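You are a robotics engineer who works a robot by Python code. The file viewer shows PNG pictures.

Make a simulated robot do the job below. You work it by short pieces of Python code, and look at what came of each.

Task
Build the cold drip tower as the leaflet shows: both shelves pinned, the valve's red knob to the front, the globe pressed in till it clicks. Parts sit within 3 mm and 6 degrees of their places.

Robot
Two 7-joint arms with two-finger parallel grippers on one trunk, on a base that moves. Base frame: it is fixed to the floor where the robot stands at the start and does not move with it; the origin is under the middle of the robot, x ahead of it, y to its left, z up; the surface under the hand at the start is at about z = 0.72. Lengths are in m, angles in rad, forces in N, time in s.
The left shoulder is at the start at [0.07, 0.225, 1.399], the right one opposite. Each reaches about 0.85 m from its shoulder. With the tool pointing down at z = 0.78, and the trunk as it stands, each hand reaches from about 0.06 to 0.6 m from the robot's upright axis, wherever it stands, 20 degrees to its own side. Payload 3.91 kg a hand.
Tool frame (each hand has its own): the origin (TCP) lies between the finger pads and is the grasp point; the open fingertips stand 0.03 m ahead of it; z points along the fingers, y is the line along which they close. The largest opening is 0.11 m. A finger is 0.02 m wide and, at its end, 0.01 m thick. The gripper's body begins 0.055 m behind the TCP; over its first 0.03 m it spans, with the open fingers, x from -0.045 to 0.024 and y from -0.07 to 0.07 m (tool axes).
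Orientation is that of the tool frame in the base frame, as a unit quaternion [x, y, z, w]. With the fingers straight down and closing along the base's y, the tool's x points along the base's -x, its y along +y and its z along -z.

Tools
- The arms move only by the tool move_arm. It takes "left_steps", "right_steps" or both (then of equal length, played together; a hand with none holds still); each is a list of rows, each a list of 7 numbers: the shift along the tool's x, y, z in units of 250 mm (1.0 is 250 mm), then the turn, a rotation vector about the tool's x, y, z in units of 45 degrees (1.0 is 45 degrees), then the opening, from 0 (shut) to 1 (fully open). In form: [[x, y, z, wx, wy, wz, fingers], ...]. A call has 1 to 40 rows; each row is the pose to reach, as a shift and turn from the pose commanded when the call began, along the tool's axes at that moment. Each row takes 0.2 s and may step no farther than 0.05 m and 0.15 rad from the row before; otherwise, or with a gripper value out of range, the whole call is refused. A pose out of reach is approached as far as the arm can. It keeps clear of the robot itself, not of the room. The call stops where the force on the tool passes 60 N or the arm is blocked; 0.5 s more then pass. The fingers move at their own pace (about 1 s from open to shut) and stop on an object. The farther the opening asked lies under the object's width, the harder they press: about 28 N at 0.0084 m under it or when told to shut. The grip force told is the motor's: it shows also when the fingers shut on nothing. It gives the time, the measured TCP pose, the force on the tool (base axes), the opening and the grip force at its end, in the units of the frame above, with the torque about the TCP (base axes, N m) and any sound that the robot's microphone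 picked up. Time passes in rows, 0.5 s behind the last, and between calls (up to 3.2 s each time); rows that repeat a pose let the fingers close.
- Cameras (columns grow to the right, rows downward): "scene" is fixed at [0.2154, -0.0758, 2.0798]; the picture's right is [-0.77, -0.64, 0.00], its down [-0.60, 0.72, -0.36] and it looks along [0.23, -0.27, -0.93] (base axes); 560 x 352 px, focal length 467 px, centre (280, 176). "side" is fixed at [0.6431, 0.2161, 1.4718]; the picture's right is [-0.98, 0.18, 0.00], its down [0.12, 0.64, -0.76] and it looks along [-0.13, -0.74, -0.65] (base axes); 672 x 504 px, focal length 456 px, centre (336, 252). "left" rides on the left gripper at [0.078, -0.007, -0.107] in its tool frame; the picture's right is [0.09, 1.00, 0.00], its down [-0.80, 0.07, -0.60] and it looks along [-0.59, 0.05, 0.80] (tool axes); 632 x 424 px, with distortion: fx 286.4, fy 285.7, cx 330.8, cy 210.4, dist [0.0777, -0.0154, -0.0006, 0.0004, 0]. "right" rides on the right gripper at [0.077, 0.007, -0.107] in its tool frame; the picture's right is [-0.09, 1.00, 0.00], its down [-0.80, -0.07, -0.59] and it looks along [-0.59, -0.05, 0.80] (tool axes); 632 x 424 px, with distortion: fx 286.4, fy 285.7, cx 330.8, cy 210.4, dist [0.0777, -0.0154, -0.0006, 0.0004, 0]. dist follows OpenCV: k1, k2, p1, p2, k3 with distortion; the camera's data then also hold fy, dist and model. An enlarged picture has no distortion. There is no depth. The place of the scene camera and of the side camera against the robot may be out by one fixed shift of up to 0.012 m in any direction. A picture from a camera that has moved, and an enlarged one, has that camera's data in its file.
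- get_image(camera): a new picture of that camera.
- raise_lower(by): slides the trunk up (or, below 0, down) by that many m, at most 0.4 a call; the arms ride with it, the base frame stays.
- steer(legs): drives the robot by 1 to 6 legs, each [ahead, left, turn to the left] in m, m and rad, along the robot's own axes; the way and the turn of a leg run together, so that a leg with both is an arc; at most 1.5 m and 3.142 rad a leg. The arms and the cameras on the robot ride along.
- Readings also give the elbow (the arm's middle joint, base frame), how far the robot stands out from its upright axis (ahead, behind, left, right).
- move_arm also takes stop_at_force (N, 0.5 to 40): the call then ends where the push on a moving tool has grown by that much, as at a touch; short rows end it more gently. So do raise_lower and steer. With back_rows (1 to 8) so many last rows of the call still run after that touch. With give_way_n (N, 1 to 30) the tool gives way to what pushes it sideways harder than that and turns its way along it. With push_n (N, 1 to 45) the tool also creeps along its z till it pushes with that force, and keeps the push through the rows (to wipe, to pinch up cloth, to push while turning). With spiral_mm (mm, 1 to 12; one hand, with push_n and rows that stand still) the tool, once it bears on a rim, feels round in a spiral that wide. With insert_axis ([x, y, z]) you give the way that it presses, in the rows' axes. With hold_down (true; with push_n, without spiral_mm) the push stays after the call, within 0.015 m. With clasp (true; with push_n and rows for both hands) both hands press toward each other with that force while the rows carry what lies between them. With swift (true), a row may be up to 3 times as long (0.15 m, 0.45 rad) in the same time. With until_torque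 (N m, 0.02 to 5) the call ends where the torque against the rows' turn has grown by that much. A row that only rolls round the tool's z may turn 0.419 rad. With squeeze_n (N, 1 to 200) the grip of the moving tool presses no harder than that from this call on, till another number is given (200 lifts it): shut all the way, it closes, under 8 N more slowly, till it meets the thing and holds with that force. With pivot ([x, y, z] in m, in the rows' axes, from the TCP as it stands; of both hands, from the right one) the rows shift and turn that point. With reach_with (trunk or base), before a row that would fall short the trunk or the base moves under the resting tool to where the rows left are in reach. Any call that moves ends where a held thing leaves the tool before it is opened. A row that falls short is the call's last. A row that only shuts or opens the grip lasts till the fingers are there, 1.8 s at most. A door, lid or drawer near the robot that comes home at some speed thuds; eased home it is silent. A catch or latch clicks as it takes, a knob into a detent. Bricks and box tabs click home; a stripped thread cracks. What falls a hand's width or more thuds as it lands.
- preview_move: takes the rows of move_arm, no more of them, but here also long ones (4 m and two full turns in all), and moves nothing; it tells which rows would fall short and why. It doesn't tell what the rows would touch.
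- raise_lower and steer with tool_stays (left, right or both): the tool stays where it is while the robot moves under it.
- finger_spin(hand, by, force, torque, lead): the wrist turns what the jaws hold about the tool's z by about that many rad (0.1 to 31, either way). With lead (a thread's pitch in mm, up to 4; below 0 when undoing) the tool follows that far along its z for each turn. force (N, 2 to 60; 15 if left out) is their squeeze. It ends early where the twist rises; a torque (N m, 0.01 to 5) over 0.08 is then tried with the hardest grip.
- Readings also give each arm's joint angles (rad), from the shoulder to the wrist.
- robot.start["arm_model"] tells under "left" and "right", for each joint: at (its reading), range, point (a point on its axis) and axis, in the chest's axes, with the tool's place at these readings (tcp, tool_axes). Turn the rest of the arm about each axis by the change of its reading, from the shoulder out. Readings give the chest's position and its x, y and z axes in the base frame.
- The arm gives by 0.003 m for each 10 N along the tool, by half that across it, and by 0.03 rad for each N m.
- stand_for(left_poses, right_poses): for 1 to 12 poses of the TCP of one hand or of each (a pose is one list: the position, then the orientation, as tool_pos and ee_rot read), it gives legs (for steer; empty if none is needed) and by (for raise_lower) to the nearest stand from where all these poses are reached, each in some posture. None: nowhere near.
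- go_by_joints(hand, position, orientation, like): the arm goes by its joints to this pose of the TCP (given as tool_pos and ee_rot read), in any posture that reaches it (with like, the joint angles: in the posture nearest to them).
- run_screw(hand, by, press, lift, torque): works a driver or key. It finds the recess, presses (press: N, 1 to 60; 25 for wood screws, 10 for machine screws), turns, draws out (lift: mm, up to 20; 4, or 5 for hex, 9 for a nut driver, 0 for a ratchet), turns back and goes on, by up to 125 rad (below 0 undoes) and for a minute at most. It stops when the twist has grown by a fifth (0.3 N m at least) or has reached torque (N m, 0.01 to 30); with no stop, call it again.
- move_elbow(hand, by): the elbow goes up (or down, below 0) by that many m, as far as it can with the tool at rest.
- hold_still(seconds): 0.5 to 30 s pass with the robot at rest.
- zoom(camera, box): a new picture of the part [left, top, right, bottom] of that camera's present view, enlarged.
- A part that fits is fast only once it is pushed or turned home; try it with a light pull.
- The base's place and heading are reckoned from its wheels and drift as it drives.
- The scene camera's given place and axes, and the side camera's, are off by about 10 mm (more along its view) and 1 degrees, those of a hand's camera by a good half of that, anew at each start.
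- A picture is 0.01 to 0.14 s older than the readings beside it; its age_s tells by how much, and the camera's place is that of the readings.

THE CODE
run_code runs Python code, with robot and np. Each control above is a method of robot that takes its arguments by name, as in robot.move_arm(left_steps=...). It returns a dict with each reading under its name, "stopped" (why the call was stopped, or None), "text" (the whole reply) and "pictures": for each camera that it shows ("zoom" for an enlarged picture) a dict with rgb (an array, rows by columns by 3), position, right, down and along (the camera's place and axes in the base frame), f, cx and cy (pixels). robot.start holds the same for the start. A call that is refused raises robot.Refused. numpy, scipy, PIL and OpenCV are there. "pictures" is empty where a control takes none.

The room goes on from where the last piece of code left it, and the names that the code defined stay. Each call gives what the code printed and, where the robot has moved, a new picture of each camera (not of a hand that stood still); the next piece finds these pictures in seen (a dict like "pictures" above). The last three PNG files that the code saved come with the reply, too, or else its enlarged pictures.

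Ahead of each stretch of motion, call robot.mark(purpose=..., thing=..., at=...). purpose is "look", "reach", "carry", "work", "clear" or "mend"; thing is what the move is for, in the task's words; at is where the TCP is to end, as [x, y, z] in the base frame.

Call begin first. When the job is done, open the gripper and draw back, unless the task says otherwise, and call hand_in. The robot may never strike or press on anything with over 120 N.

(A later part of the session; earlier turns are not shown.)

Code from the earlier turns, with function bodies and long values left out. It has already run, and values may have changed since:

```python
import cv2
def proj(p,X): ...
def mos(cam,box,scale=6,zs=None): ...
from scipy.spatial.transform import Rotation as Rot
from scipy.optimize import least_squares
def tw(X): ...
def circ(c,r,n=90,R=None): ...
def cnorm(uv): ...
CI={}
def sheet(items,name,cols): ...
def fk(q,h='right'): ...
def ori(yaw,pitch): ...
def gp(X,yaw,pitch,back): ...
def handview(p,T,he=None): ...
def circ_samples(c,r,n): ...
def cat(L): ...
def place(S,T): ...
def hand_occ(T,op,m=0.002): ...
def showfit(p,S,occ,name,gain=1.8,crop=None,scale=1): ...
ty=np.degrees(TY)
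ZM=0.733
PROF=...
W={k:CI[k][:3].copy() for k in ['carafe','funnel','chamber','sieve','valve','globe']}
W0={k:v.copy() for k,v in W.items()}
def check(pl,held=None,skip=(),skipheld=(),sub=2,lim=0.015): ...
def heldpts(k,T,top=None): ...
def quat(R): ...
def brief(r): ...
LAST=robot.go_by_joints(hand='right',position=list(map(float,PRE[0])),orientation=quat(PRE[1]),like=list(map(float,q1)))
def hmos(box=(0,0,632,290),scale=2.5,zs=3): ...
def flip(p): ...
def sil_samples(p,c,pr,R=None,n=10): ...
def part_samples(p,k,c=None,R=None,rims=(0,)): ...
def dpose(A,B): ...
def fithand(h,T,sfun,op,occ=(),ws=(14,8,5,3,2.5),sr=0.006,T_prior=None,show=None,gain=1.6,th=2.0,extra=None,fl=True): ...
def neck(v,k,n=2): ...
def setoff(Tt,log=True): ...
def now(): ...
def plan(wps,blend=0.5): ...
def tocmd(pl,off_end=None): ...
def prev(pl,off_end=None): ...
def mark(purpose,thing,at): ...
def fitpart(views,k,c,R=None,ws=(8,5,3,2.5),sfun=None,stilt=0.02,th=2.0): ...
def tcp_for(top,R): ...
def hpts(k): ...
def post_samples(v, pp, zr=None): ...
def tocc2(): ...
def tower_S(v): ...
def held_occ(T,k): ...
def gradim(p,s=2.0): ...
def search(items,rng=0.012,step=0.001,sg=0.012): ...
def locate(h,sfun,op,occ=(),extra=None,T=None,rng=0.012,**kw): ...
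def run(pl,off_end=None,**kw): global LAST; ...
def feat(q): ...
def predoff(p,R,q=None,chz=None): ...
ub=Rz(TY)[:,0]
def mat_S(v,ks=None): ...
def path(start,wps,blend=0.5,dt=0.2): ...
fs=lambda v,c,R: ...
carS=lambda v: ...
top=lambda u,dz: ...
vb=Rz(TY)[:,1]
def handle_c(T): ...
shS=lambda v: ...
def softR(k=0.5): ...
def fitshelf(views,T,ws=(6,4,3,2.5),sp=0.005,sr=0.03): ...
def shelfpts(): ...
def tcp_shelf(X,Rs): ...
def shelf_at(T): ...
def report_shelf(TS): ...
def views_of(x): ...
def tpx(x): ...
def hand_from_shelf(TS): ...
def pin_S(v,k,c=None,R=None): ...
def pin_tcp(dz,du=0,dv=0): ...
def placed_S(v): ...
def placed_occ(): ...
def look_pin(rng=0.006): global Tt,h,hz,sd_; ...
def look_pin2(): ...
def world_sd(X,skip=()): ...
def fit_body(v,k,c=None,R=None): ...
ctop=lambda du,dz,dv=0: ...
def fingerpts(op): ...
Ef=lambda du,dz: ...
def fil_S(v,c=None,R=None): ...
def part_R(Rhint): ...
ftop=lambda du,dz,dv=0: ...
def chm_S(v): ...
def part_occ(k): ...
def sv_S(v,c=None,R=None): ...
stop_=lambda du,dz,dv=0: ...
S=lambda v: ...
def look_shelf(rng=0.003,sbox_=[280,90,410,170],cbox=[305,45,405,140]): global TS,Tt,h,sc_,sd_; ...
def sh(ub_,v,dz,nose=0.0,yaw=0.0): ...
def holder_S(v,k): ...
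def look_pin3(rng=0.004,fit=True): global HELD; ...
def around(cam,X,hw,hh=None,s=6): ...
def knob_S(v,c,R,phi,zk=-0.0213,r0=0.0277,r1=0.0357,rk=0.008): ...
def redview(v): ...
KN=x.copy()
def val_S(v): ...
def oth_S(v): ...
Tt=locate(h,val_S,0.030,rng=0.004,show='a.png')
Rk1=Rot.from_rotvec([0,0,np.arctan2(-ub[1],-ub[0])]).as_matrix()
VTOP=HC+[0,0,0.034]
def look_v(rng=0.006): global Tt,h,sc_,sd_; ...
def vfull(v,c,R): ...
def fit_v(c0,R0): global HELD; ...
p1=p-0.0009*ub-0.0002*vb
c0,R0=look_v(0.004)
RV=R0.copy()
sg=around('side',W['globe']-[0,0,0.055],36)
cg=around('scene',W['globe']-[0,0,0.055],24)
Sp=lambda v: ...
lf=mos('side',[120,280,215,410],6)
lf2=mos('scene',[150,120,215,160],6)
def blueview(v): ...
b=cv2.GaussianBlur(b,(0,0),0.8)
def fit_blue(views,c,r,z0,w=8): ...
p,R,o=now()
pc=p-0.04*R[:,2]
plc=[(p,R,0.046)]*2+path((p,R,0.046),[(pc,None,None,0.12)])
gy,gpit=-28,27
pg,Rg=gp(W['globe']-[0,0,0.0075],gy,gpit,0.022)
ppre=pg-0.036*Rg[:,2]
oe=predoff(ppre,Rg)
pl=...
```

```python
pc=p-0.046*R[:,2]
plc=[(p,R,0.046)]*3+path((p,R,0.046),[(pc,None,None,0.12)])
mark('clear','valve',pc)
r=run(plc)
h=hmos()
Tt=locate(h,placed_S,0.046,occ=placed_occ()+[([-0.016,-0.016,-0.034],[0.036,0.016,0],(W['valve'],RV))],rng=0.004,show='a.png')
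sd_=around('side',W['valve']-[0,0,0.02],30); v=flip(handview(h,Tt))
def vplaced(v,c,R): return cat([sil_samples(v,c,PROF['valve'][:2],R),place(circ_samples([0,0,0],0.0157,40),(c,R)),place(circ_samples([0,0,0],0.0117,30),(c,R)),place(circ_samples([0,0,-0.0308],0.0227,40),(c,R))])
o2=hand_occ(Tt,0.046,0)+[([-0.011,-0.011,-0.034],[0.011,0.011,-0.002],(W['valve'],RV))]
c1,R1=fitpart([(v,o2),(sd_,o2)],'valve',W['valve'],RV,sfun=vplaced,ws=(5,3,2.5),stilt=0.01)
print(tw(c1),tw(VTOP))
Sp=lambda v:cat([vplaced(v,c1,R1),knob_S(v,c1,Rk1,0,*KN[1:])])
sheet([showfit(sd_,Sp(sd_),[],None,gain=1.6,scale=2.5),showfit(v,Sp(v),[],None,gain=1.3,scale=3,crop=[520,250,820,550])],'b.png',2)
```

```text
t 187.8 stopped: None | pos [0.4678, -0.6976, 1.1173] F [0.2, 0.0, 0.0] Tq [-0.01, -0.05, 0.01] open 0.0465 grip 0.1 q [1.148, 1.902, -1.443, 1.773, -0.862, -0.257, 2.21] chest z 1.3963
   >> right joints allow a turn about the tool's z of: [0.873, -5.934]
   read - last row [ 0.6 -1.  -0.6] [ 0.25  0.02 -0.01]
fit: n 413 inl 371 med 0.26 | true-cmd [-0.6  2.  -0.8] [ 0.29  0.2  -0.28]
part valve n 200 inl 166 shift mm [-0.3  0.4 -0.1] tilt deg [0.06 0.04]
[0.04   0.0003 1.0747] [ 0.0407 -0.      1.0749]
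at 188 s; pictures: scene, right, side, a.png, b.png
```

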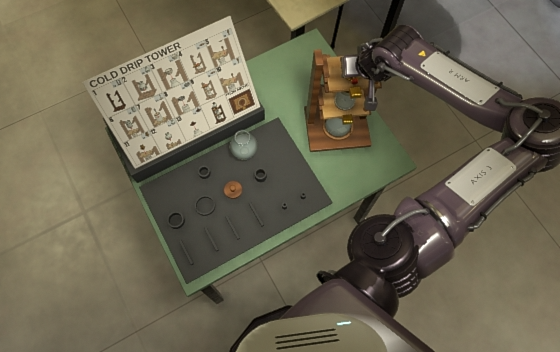

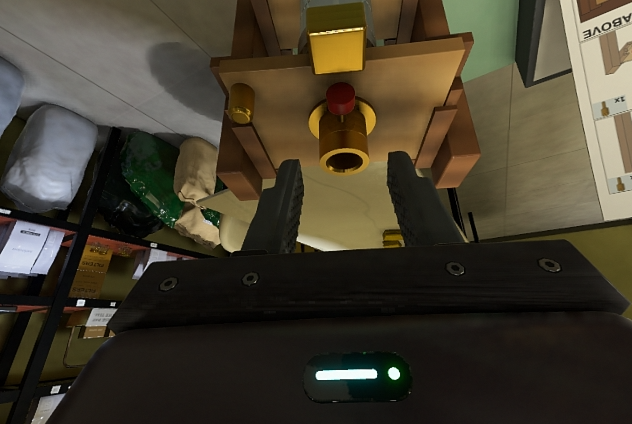

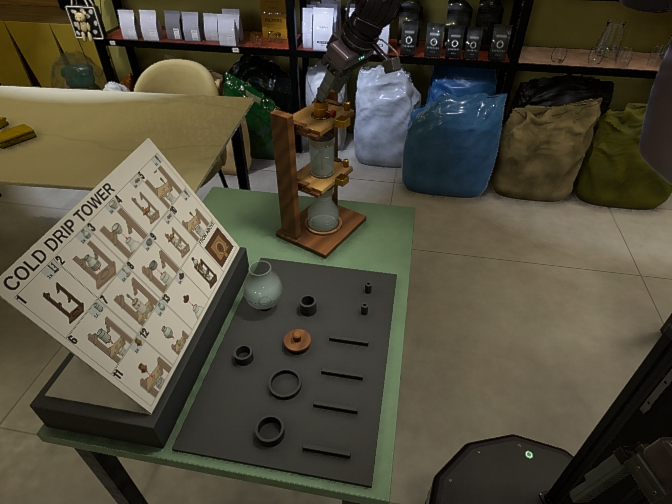

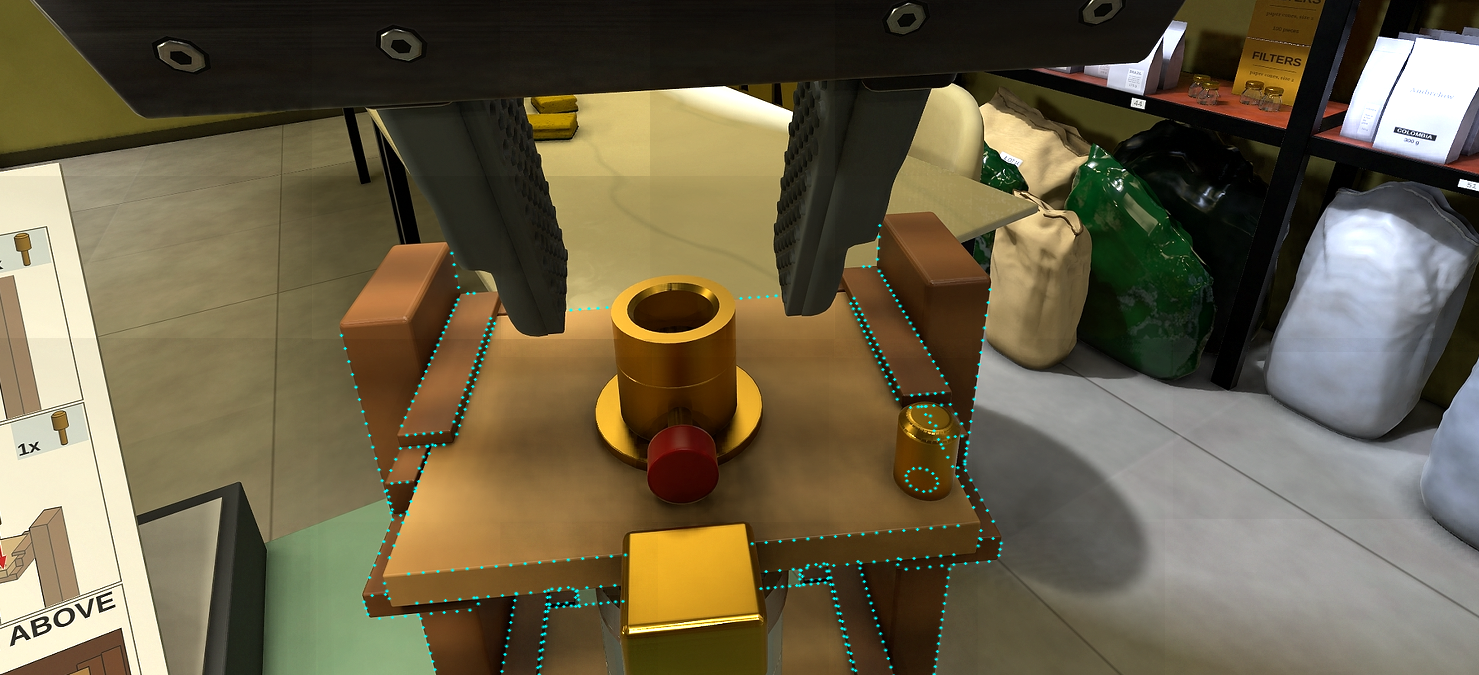

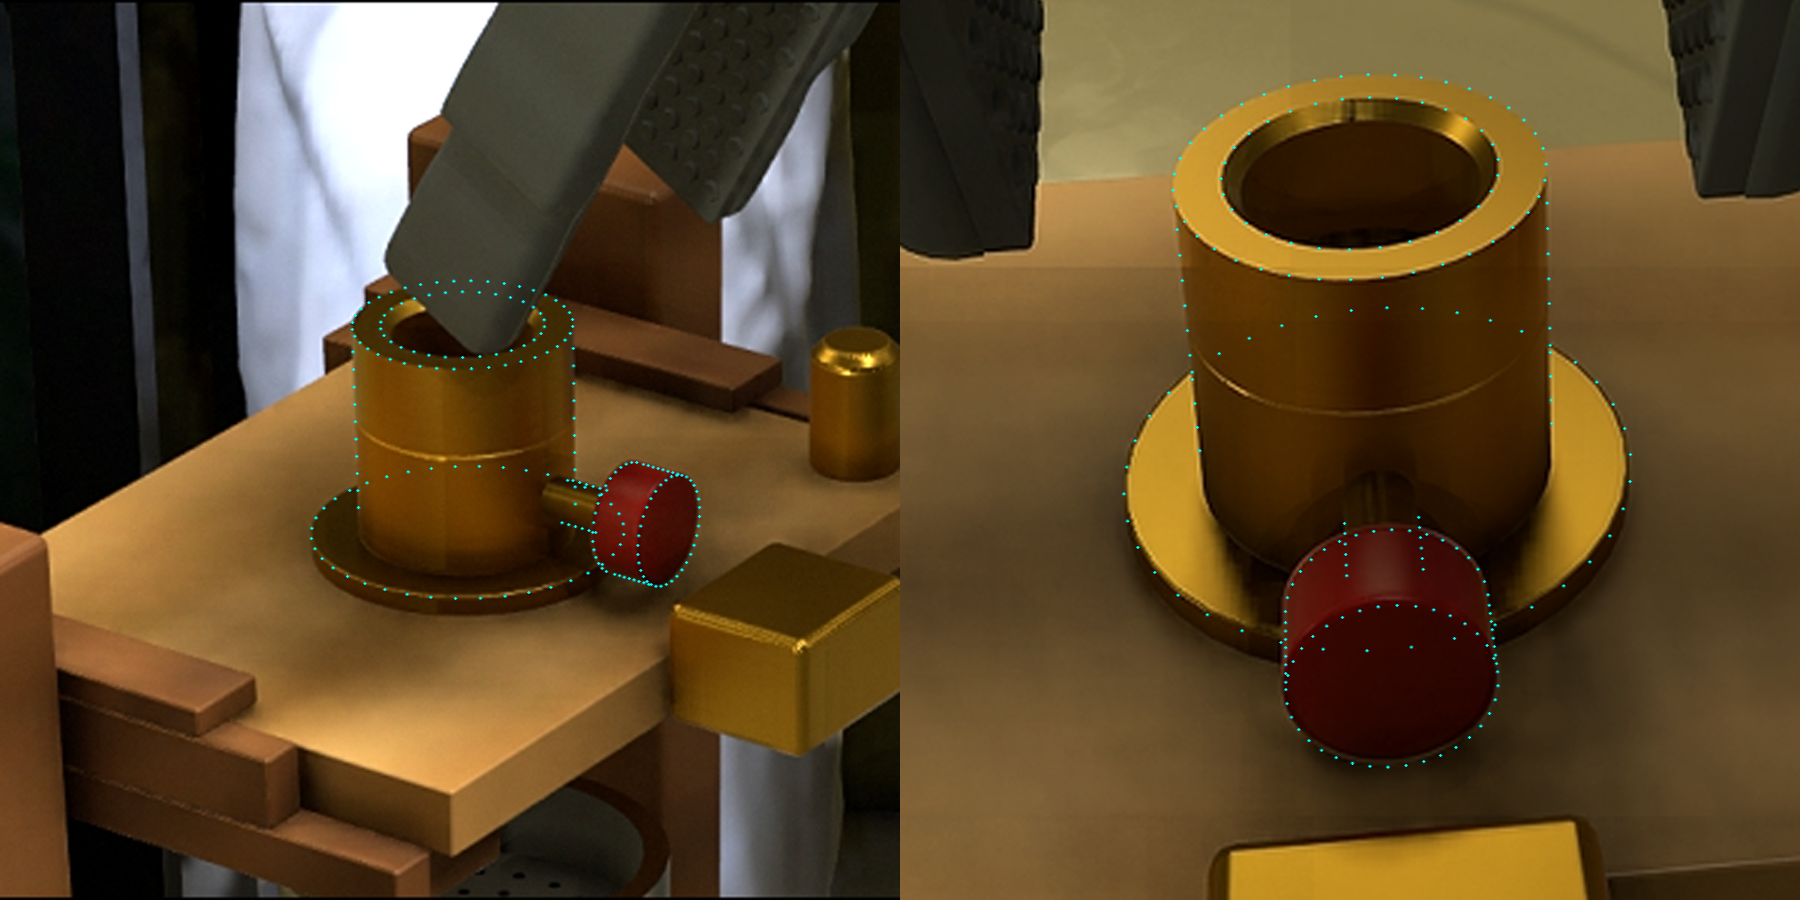

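```python
setoff(Tt)
W['valve']=c1.copy(); RV=Rk1.copy()
oe=predoff(ppre,Rg)
p,R,o=now()
pl=plan([(p+np.array([0.025,0.11,0.0]),ori(-40,30),0.066,0.22),(ppre-0.05*Rg[:,2],Rg,0.066,0.22),(ppre,Rg,0.066,0.12)])
check(pl,lim=0.05)
mark('reach','globe',pg)
r=run(pl,oe)
h=hmos()
def glo_S(v): return cat([circ_samples(W['globe'],0.0226,60),circ_samples(W['globe'],0.0199,50),sil_samples(v,W['globe'],PROF['globe'][:2]),circ_samples(CI['lid'][:3],0.0265,40),circ_samples(np.r_[W0['valve'][:2],0.7637],0.0178,30),tower_S(v)])
Tt=locate(h,glo_S,0.066,occ=placed_occ(),rng=0.008,show='a.png')
```

```text
predicted offset [-3.5 -1.3  5.5] +- [0.8 0.8 0.8] q [ 0.88  0.98 -1.49  1.33 -0.6  -0.53  2.17]
14 rows; finger-valve 19.9@0 | finger-globe 21.0@13 | finger-pin2 36.3@0 | finger-shelfB 39.4@2 | finger-tower 43.3@4.5
t 190.9 stopped: None | pos [0.6382, -0.4537, 0.8827] F [-0.7, -0.2, 0.6] Tq [-0.01, 0.02, 0.02] open 0.0653 grip 0.1 q [0.963, 0.983, -1.625, 1.335, -0.569, -0.506, 2.234] chest z 1.3966
   >> right joints allow a turn about the tool's z of: [3.491, -5.76]
   read - last row [-0.9 -1.  -1.7] [ 0.01  0.19 -0.09]
fit: n 172 inl 163 med 0.25 | true-cmd [-4.7 -0.7  2.5] [-0.06  0.18 -0.16]
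at 191 s; pictures: scene, right, side, a.png
```

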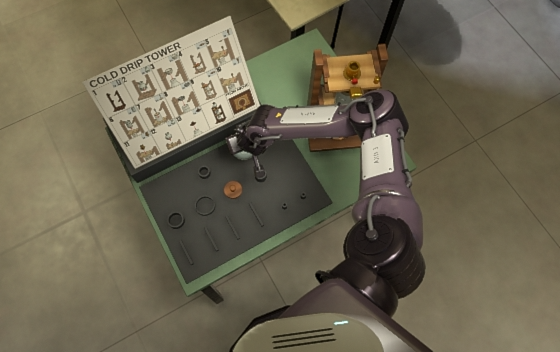

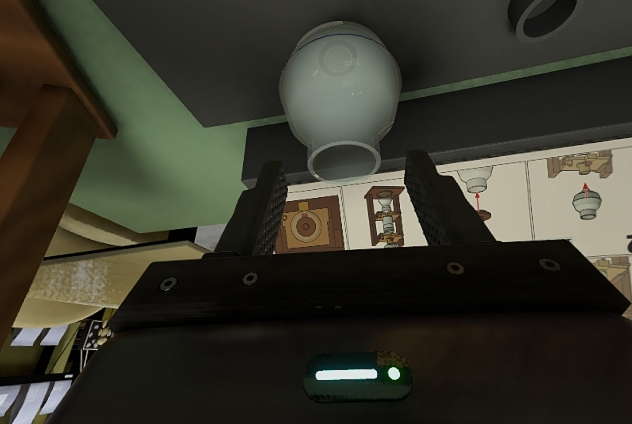

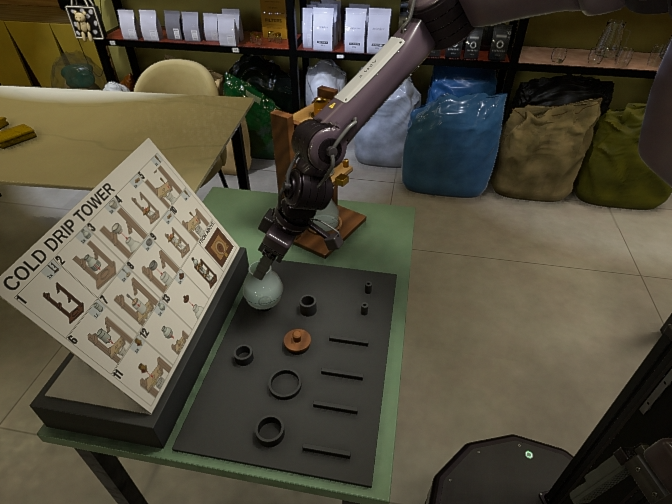

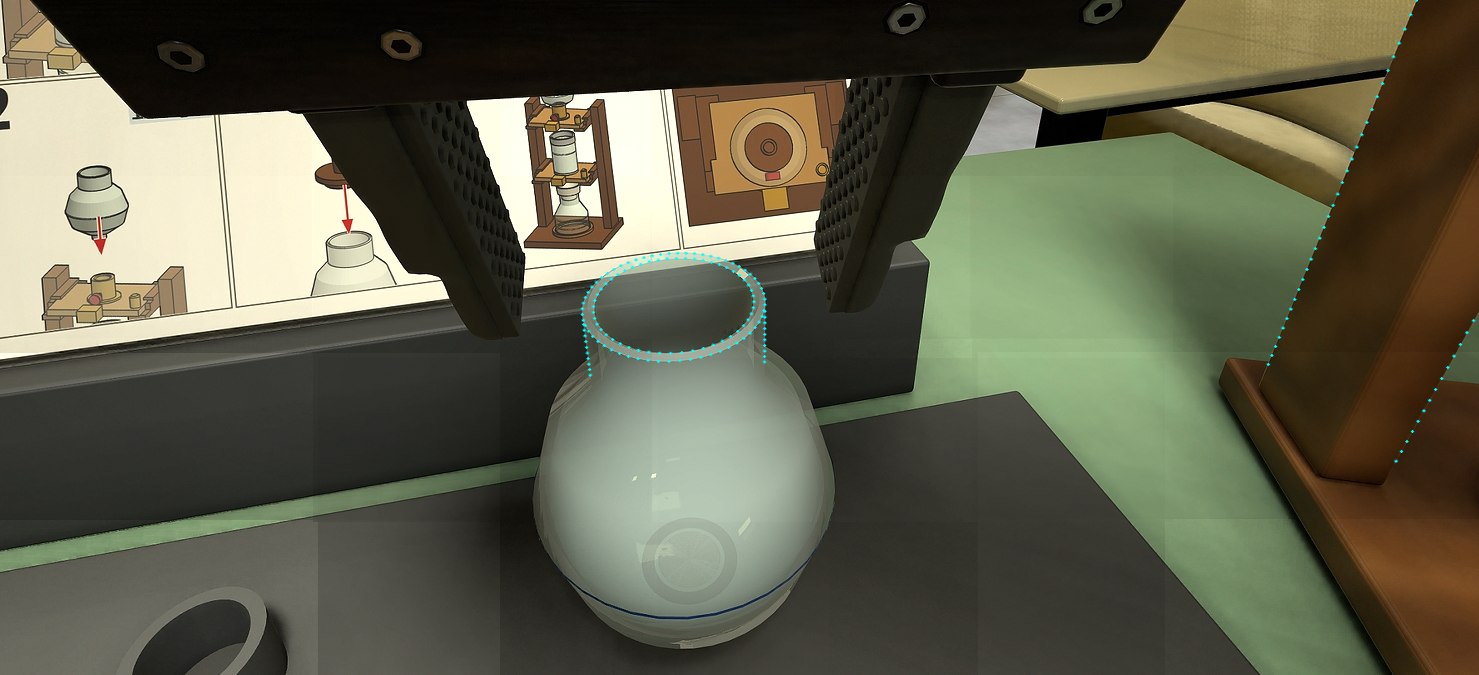

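```python
print(LAST['right_elbow'])
setoff(Tt)
v=flip(handview(h,Tt)); print(fit_blue([v,sg],W['globe'],0.0428,0.7868,6))
pl=plan([(pg+[0,0,0.0005],Rg,None,0.08)])
pl+=[(pl[-1][0],Rg,0.0)]
check(pl[:-1])
r=run(pl)
h=hmos()
Tt=locate(h,glo_S,0.044,occ=placed_occ(),rng=0.004,show='a.png')
v=flip(handview(h,Tt)); print(fit_blue([v],W['globe'],0.0428,0.7868,6))
sd_=around('side',W['valve']-[0,0,0.02],30); sc_=around('scene',W['valve']-[0,0,0.02],24)
Sp=lambda v:cat([vplaced(v,W['valve'],np.eye(3)),knob_S(v,W['valve'],Rk1,0,*KN[1:])])
sheet([showfit(sd_,Sp(sd_),[],None,gain=1.6,scale=2.5),showfit(sc_,Sp(sc_),[],None,gain=1.3,scale=3)],'b.png',2)
```

```text
[0.323, -0.5102, 1.2935]
(array([ 0.6588, -0.4663,  0.7868,  0.0426]), 58, np.float64(0.21505253741043984))
5 rows; finger-globe 9.2@4
t 194.0 stopped: None | pos [0.6551, -0.4621, 0.8556] F [-0.2, 0.8, -0.2] Tq [-0.02, 0.04, -0.01] open 0.0452 grip 27.8 q [0.929, 0.89, -1.625, 1.157, -0.51, -0.436, 2.178] chest z 1.3967
   >> right joints allow a turn about the tool's z of: [3.491, -5.76]
   read - last row [ 0.4 -1.1 -0.2] [ 0.13  0.17 -0.22]
fit: n 115 inl 104 med 0.32 | true-cmd [-4.5 -0.9  4.1] [ 0.03  0.26 -0.27]
(array([ 0.6589, -0.4663,  0.7864,  0.0428]), 30, np.float64(0.2354255502307674))
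at 194 s; pictures: scene, right, side, a.png, b.png
```

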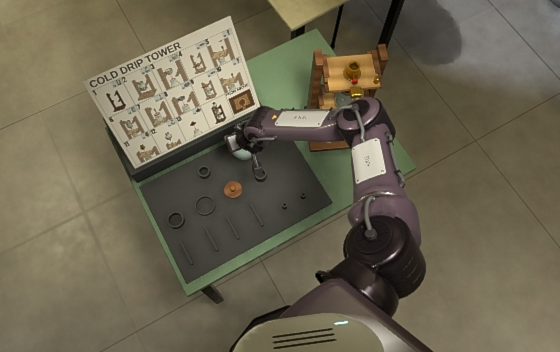

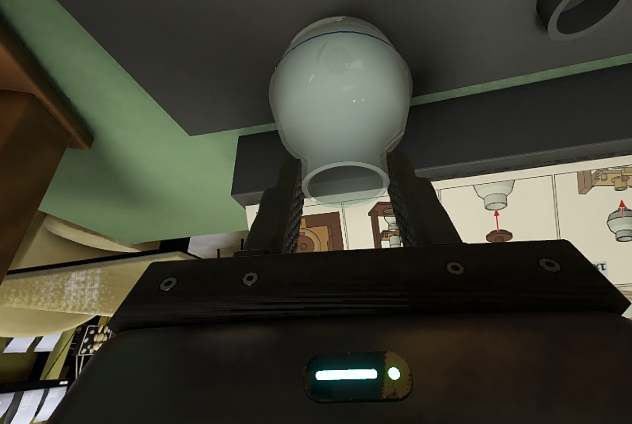

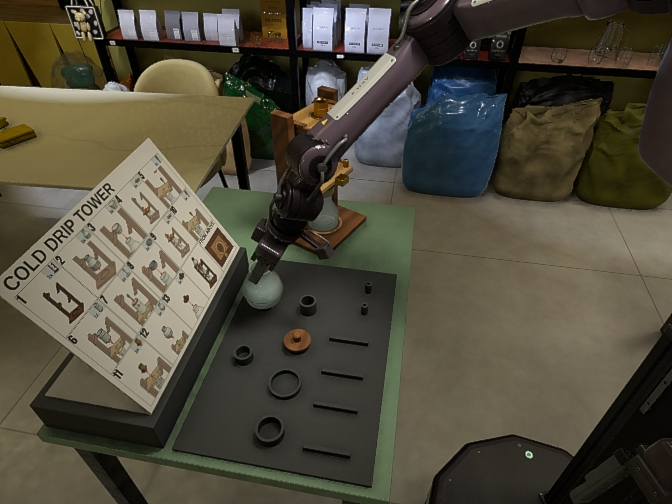

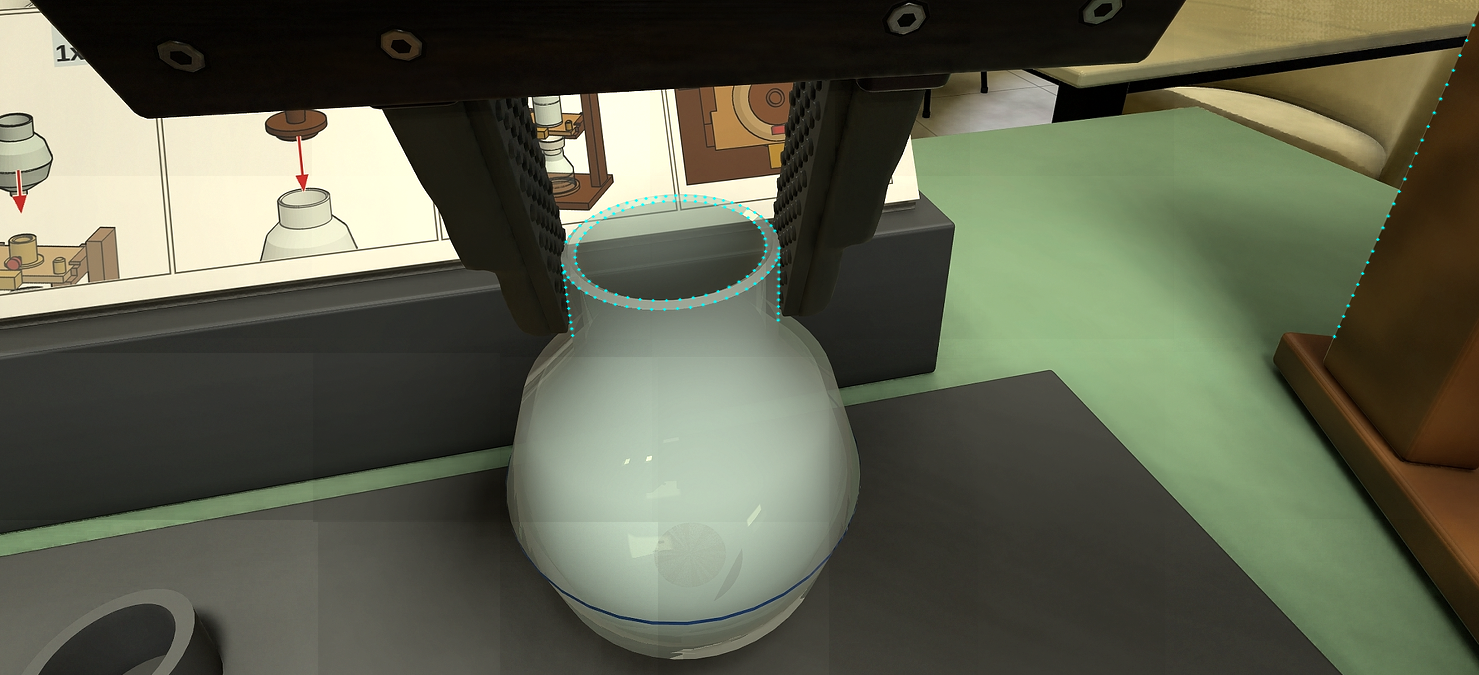

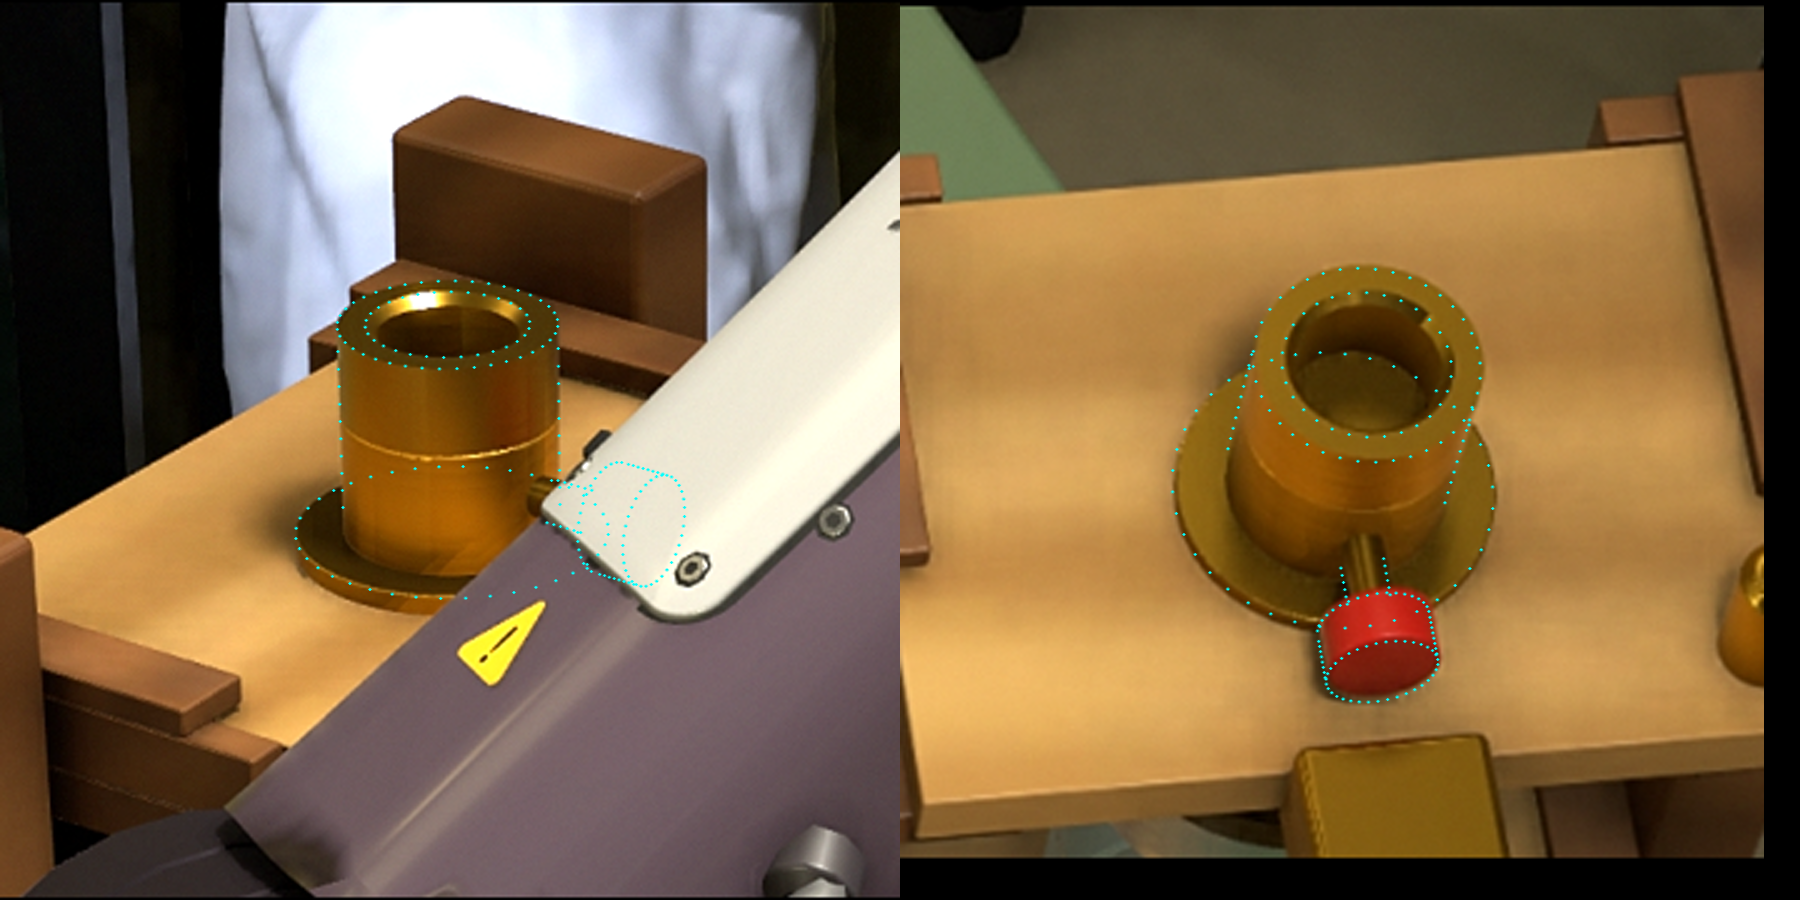

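```python
setoff(Tt,log=False)
HELD=(Tt[1].T@(W['globe']-Tt[0]),Tt[1].T.copy()); print(HELD[0],ZM)
PROF['globe']=[(0.0226,0),(0.0226,-0.021),(0.036,-0.034),(0.0428,-0.059),(0.0428,-0.061),(0.034,-0.085),(0.015,-0.094),(0.01,-0.0945),(0.01,-0.111)]
RT=part_R(ori(ty,gpit))
VT=W['valve'].copy()
pa=tcp_for(VT+[0,0,0.111+0.012],RT); pT=tcp_for(VT+[0,0,0.096],RT)
oe=predoff(pa,RT)
p,R,o=now()
pl=plan([(p+[0,0,0.045],R,None,0.08),(np.array([0.61,-0.49,1.07]),part_R(ori(-32,gpit)),None,0.20),(np.array([0.525,-0.615,1.228]),part_R(ori(-41,gpit)),None,0.20),(pa+[0,0,0.014],RT,None,0.14),(pa,RT,None,0.05)])
check(pl,held=(hpts('globe'),0.045),skip=['globe'],skipheld=['holder_globe'],lim=0.05); prev(pl,oe)
print(np.round([a[0] for a in pl],3))
```

```text
[-0.0023  0.0001  0.017 ] 0.733
predicted offset [-0.6  2.9  1. ] +- [0.7 0.7 0.7] q [ 1.07  1.83 -1.04  1.62 -1.23 -0.14  2.18]
21 rows; held-table 5.0@0 | held-valve 12.0@20 | held-plinth 26.8@0 | held-holder_valve 39.9@0 | held-leaflet 41.9@1 | held-shelfB 45.8@20 | held-tower 46.3@15
every row is in reach
[[ 0.65  -0.462  0.863]
 [ 0.65  -0.462  0.872]
 [ 0.65  -0.462  0.887]
 [ 0.648 -0.463  0.907]
 [ 0.643 -0.467  0.936]
 [ 0.634 -0.473  0.971]
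 [ 0.625 -0.479  1.008]
 [ 0.616 -0.487  1.044]
 [ 0.604 -0.5    1.077]
 [ 0.59  -0.519  1.106]
 [ 0.576 -0.541  1.134]
 [ 0.561 -0.563  1.162]
 [ 0.546 -0.584  1.189]
 [ 0.531 -0.607  1.213]
 [ 0.519 -0.63   1.225]
 [ 0.507 -0.654  1.227]
 [ 0.496 -0.679  1.227]
 [ 0.488 -0.698  1.224]
 [ 0.483 -0.709  1.219]
 [ 0.482 -0.71   1.214]
 [ 0.482 -0.71   1.212]]
at 194 s; pictures: scene, side
```

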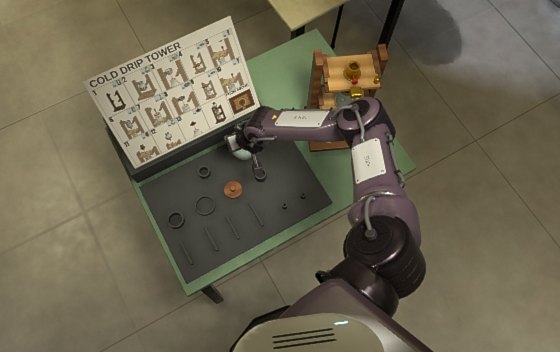

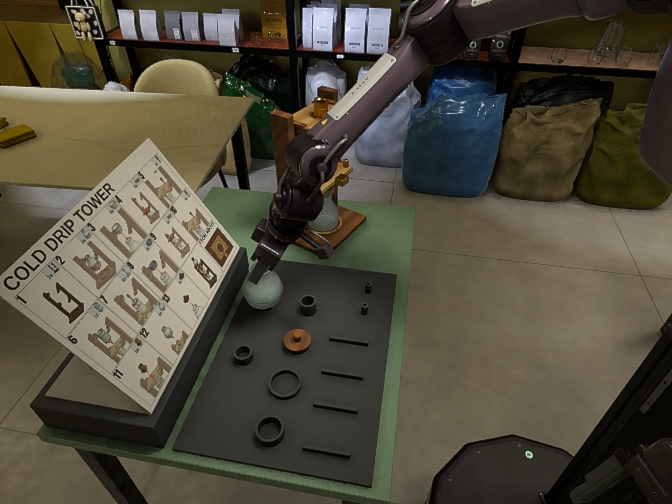

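```python
def svals(q):
    q=np.array(q,float); p0,R0_=fk(q)[:2]; J=[]
    for i in range(7):
        d=q.copy(); d[i]+=1e-5; p1,R1_=fk(d)[:2]; J.append(np.r_[(p1-p0)/1e-5,0.25*Rot.from_matrix(R1_@R0_.T).as_rotvec()/1e-5])
    return np.round(np.linalg.svd(np.array(J).T)[1],3)
for q in ([1.07,1.83,-1.04,1.62,-1.23,-0.14,2.18],[1.122,1.801,-1.522,1.644,-0.75,-0.25,2.178],LAST['right_joint angles']): print(svals(q))
print([ (j['range']) for j in robot.start['arm_model']['right']['joints']] if 'joints' in robot.start['arm_model']['right'] else robot.start['arm_model']['right'])
```

```text
[0.792 0.75  0.297 0.238 0.136 0.086]
[0.904 0.806 0.264 0.217 0.135 0.108]
[1.009 0.943 0.295 0.191 0.138 0.11 ]
{'at': array([ 0.096 ,  2.1024, -0.3325,  2.2696, -1.0617,  0.2663,  2.2239]), 'range': array([[-1.1519,  2.9671],
       [-0.4014,  2.5656],
       [-2.5656,  2.5656],
       [ 0.0349,  2.5133],
       [-1.4661,  1.4661],
       [-2.0071,  2.0071],
       [-3.002 ,  3.002 ]]), 'point': array([[ 0.0665, -0.152 ,  0.0007],
       [ 0.0665, -0.222 ,  0.0008],
       [ 0.062 , -0.2995,  0.0464],
       [ 0.0709, -0.4836,  0.149 ],
       [ 0.303 , -0.3773,  0.0208],
       [ 0.3153, -0.3932, -0.0515],
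       [ 0.3155, -0.3933, -0.1065]]), 'axis': array([[ 0.    , -1.    ,  0.0021],
       [-0.9951, -0.0002, -0.0984],
       [-0.0499, -0.8609,  0.5063],
       [ 0.2447,  0.481 ,  0.8419],
       [ 0.5848, -0.7658,  0.2675],
       [ 0.7946,  0.6072,  0.0011],
       [ 0.0036, -0.0029, -1.    ]]), 'slides': [False, False, False, False, False, False, False], 'tcp': array([ 0.3159, -0.3937, -0.2415]), 'tool_axes': array([[-1.    ,  0.0005, -0.0036],
       [ 0.0005,  1.    , -0.0029],
       [ 0.0036, -0.0029, -1.    ]])}
at 194 s; pictures: none, as the robot has not moved
```

```python
mark('carry','globe',pT)
r=run(pl,oe)
def top_S(v): return cat([placed_S(v),vplaced(v,VT,np.eye(3)),knob_S(v,VT,Rk1,0,*KN[1:])])
def look_g(rng=0.006,op=0.044):
    global h,Tt,sd_,sc_
    h=hmos()
    Tt=locate(h,top_S,op,occ=placed_occ(),rng=rng,show='a.png',extra=lambda T:held_occ(T,'globe'))
    c0=Tt[0]+Tt[1]@HELD[0]; R0=Tt[1]@HELD[1]
    sd_=around('side',c0-[0,0,0.075],36,50); sc_=around('scene',c0-[0,0,0.075],34)
    Sp=lambda v:cat([part_samples(v,'globe',c0,R0,rims=(0,3,8)),circ_samples(VT,0.0157,30),circ_samples(VT,0.0117,30)])
    sheet([showfit(sd_,Sp(sd_),[],None,gain=1.5,scale=1.9),showfit(sc_,Sp(sc_),[],None,gain=1.3,scale=2.6)],'b.png',2)
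    print('globe top rel valve top',np.round((tw(c0)-tw(VT))*1000,1),'tip',np.round((tw(c0+R0@[0,0,PROF['globe'][-1][1]])-tw(VT))*1000,1),'tilt',np.round(np.degrees(R0[:2,2]),2))
    return c0,R0
c0,R0=look_g()
```

```text
t 198.8 stopped: None | pos [0.4848, -0.7153, 1.2091] F [0.3, -0.3, -0.9] Tq [0.01, -0.01, -0.01] open 0.0452 grip 27.9 q [1.375, 1.813, -1.253, 1.611, -1.3, -0.209, 2.135] chest z 1.3961
   >> right joints allow a turn about the tool's z of: [0.873, -5.236]
   read - last row [ 1.8 -2.1 -1.7] [-0.03 -0.16 -0.29]
fit: n 84 inl 84 med 0.24 | true-cmd [ 0.5  2.1 -2.9] [ 0.02 -0.05 -0.24]
globe top rel valve top [  1.3   0.2 119.1] tip [1.3 0.3 8.1] tilt [-0.05 -0.02]
at 199 s; pictures: scene, right, side, a.png
```

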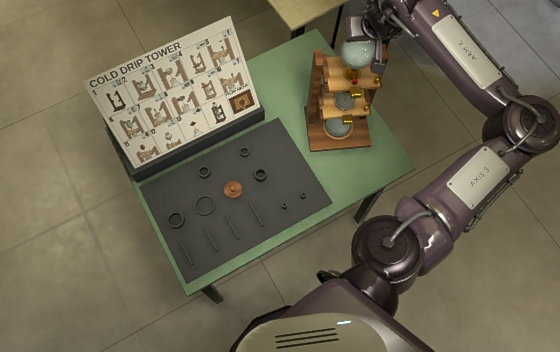

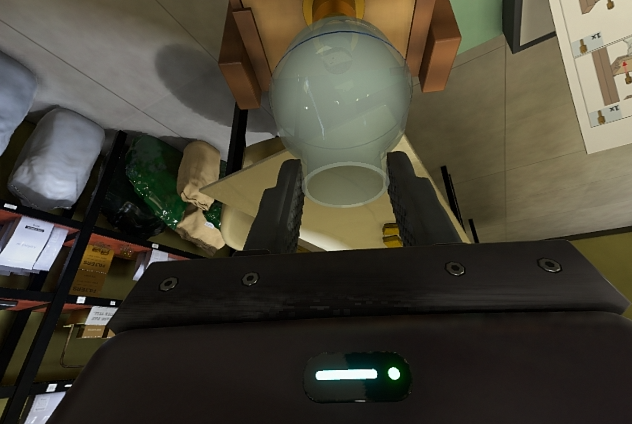

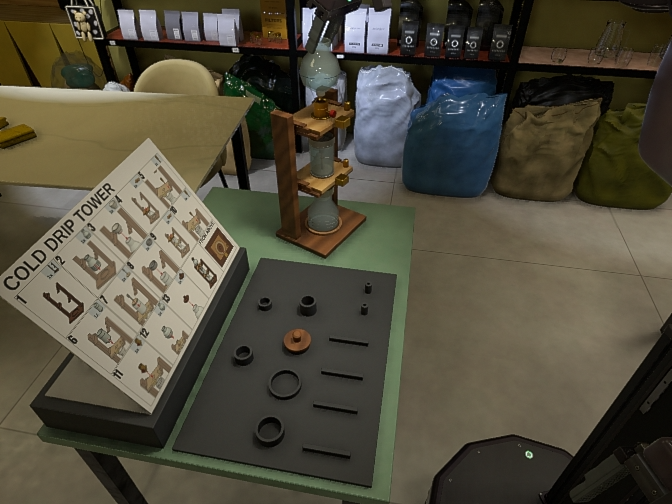

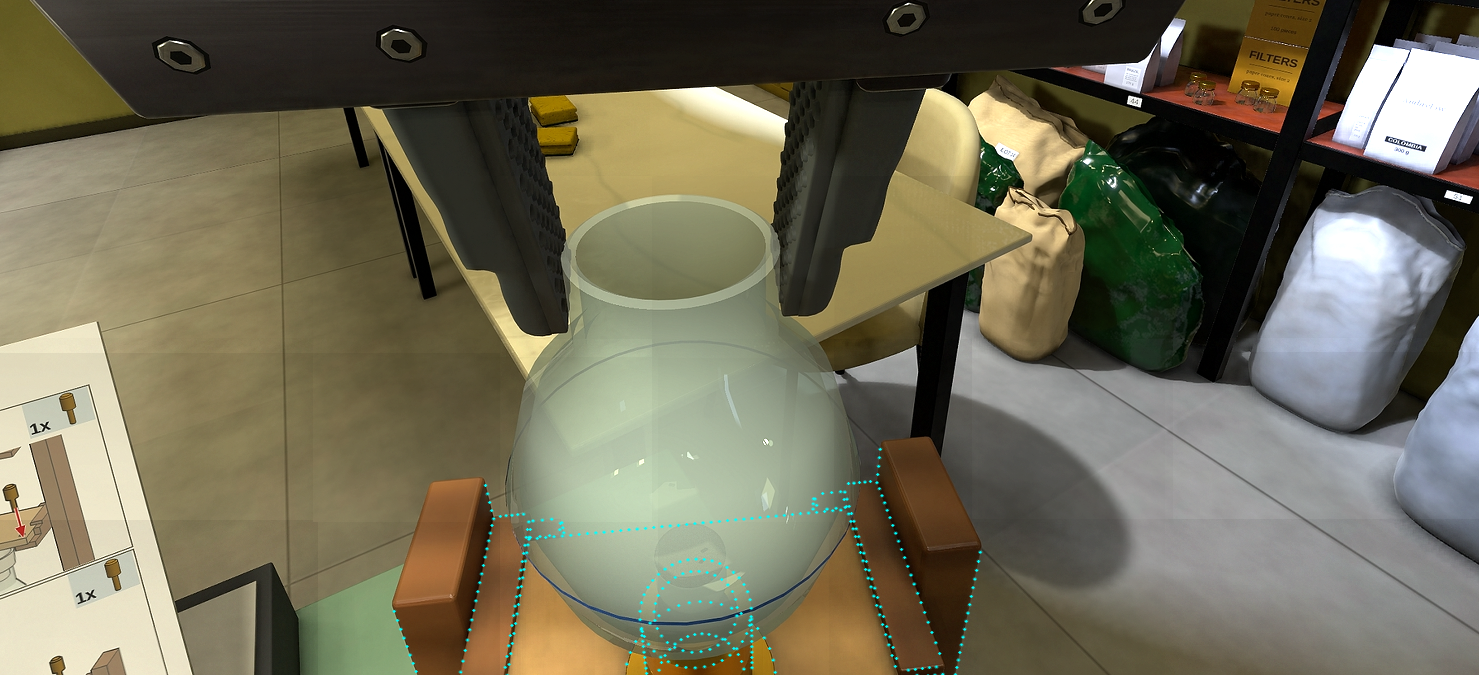

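View /workdir/runs/start0/b.png

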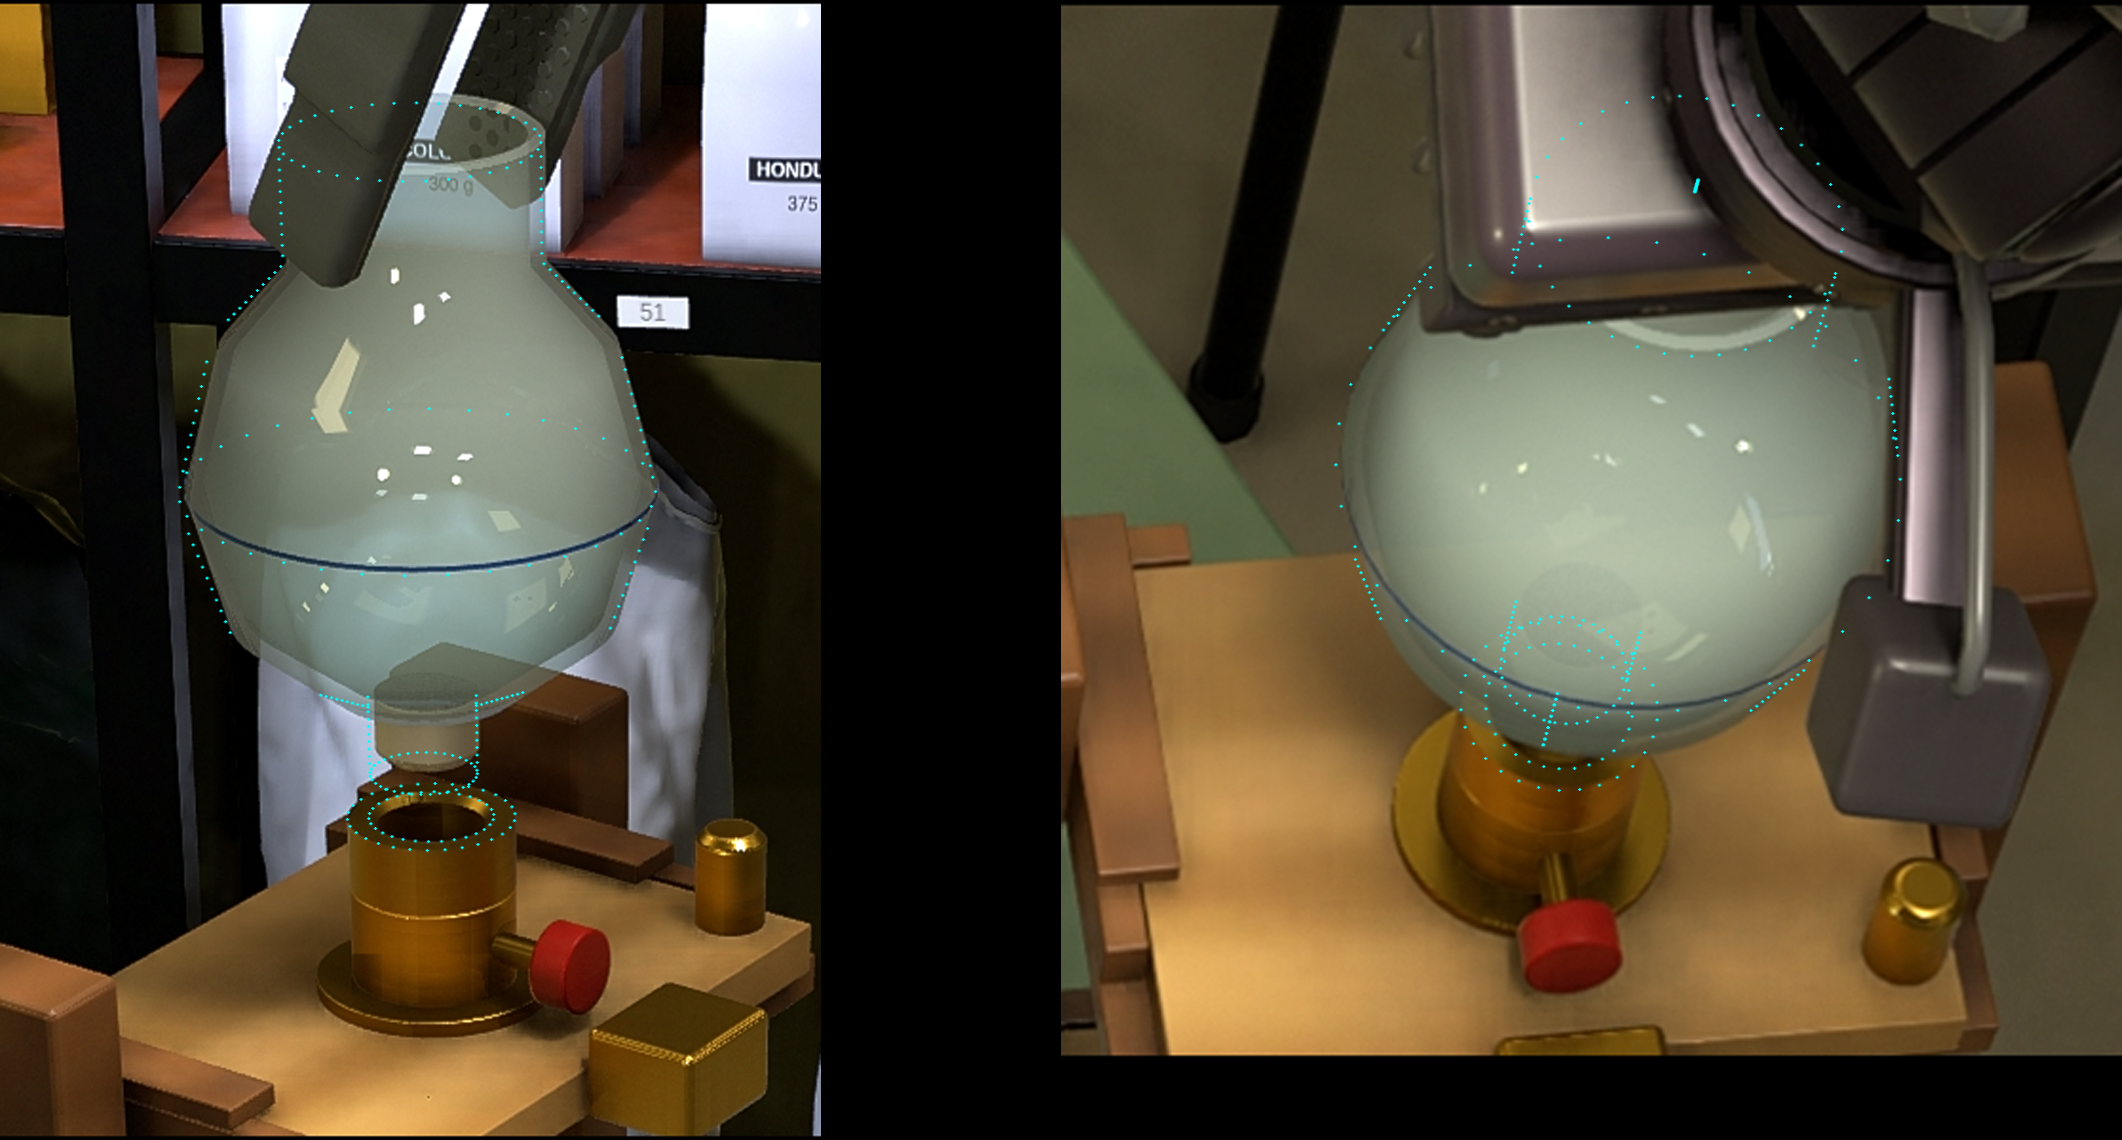

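```python
PROF['globe']=[(0.0226,0),(0.0226,-0.021),(0.036,-0.035),(0.0428,-0.059),(0.0428,-0.061),(0.034,-0.084),(0.015,-0.094),(0.0096,-0.0945),(0.0096,-0.107)]
def meas_g(c0,R0):
    v=flip(handview(h,Tt)); cb=c0+R0@[0,0,-0.0591]
    x,n,e=fit_blue([sd_,sc_,v],cb,0.0427,cb[2],7); print('blue rel',np.round((tw(x[:3])-tw(VT))*1000,1),round(x[3],4),n,round(e,2))
    x2,n,e=fit_blue([sd_,sc_],cb,0.0427,cb[2],7); print('blue (fixed cams)',np.round((tw(x2[:3])-tw(VT))*1000,1),round(x2[3],4),n,round(e,2))
    x3,n,e=fit_blue([v],cb,0.0427,cb[2],7); print('blue (hand)',np.round((tw(x3[:3])-tw(VT))*1000,1),round(x3[3],4),n,round(e,2))
    return x
xb=meas_g(c0,R0)
z=around('side',VT+[0,0,0.008],12)
tip=np.r_[xb[:2],xb[2]-0.048]
S_=cat([sil_samples(z,tip,[(0.0096,0.012),(0.0096,0)]),circ_samples(tip,0.0096,30),circ_samples(VT,0.0157,40),circ_samples(VT,0.0117,30)])
showfit(z,S_,[],'a.png',gain=1.6,scale=6);
```

```text
blue rel [-0.2  0.3 61.2] 0.0422 97 0.58
blue (fixed cams) [ 1.  -0.2 60.9] 0.0423 64 0.25
blue (hand) [ 1.3  0.3 59.4] 0.0427 30 0.18
at 199 s; pictures: a.png
```

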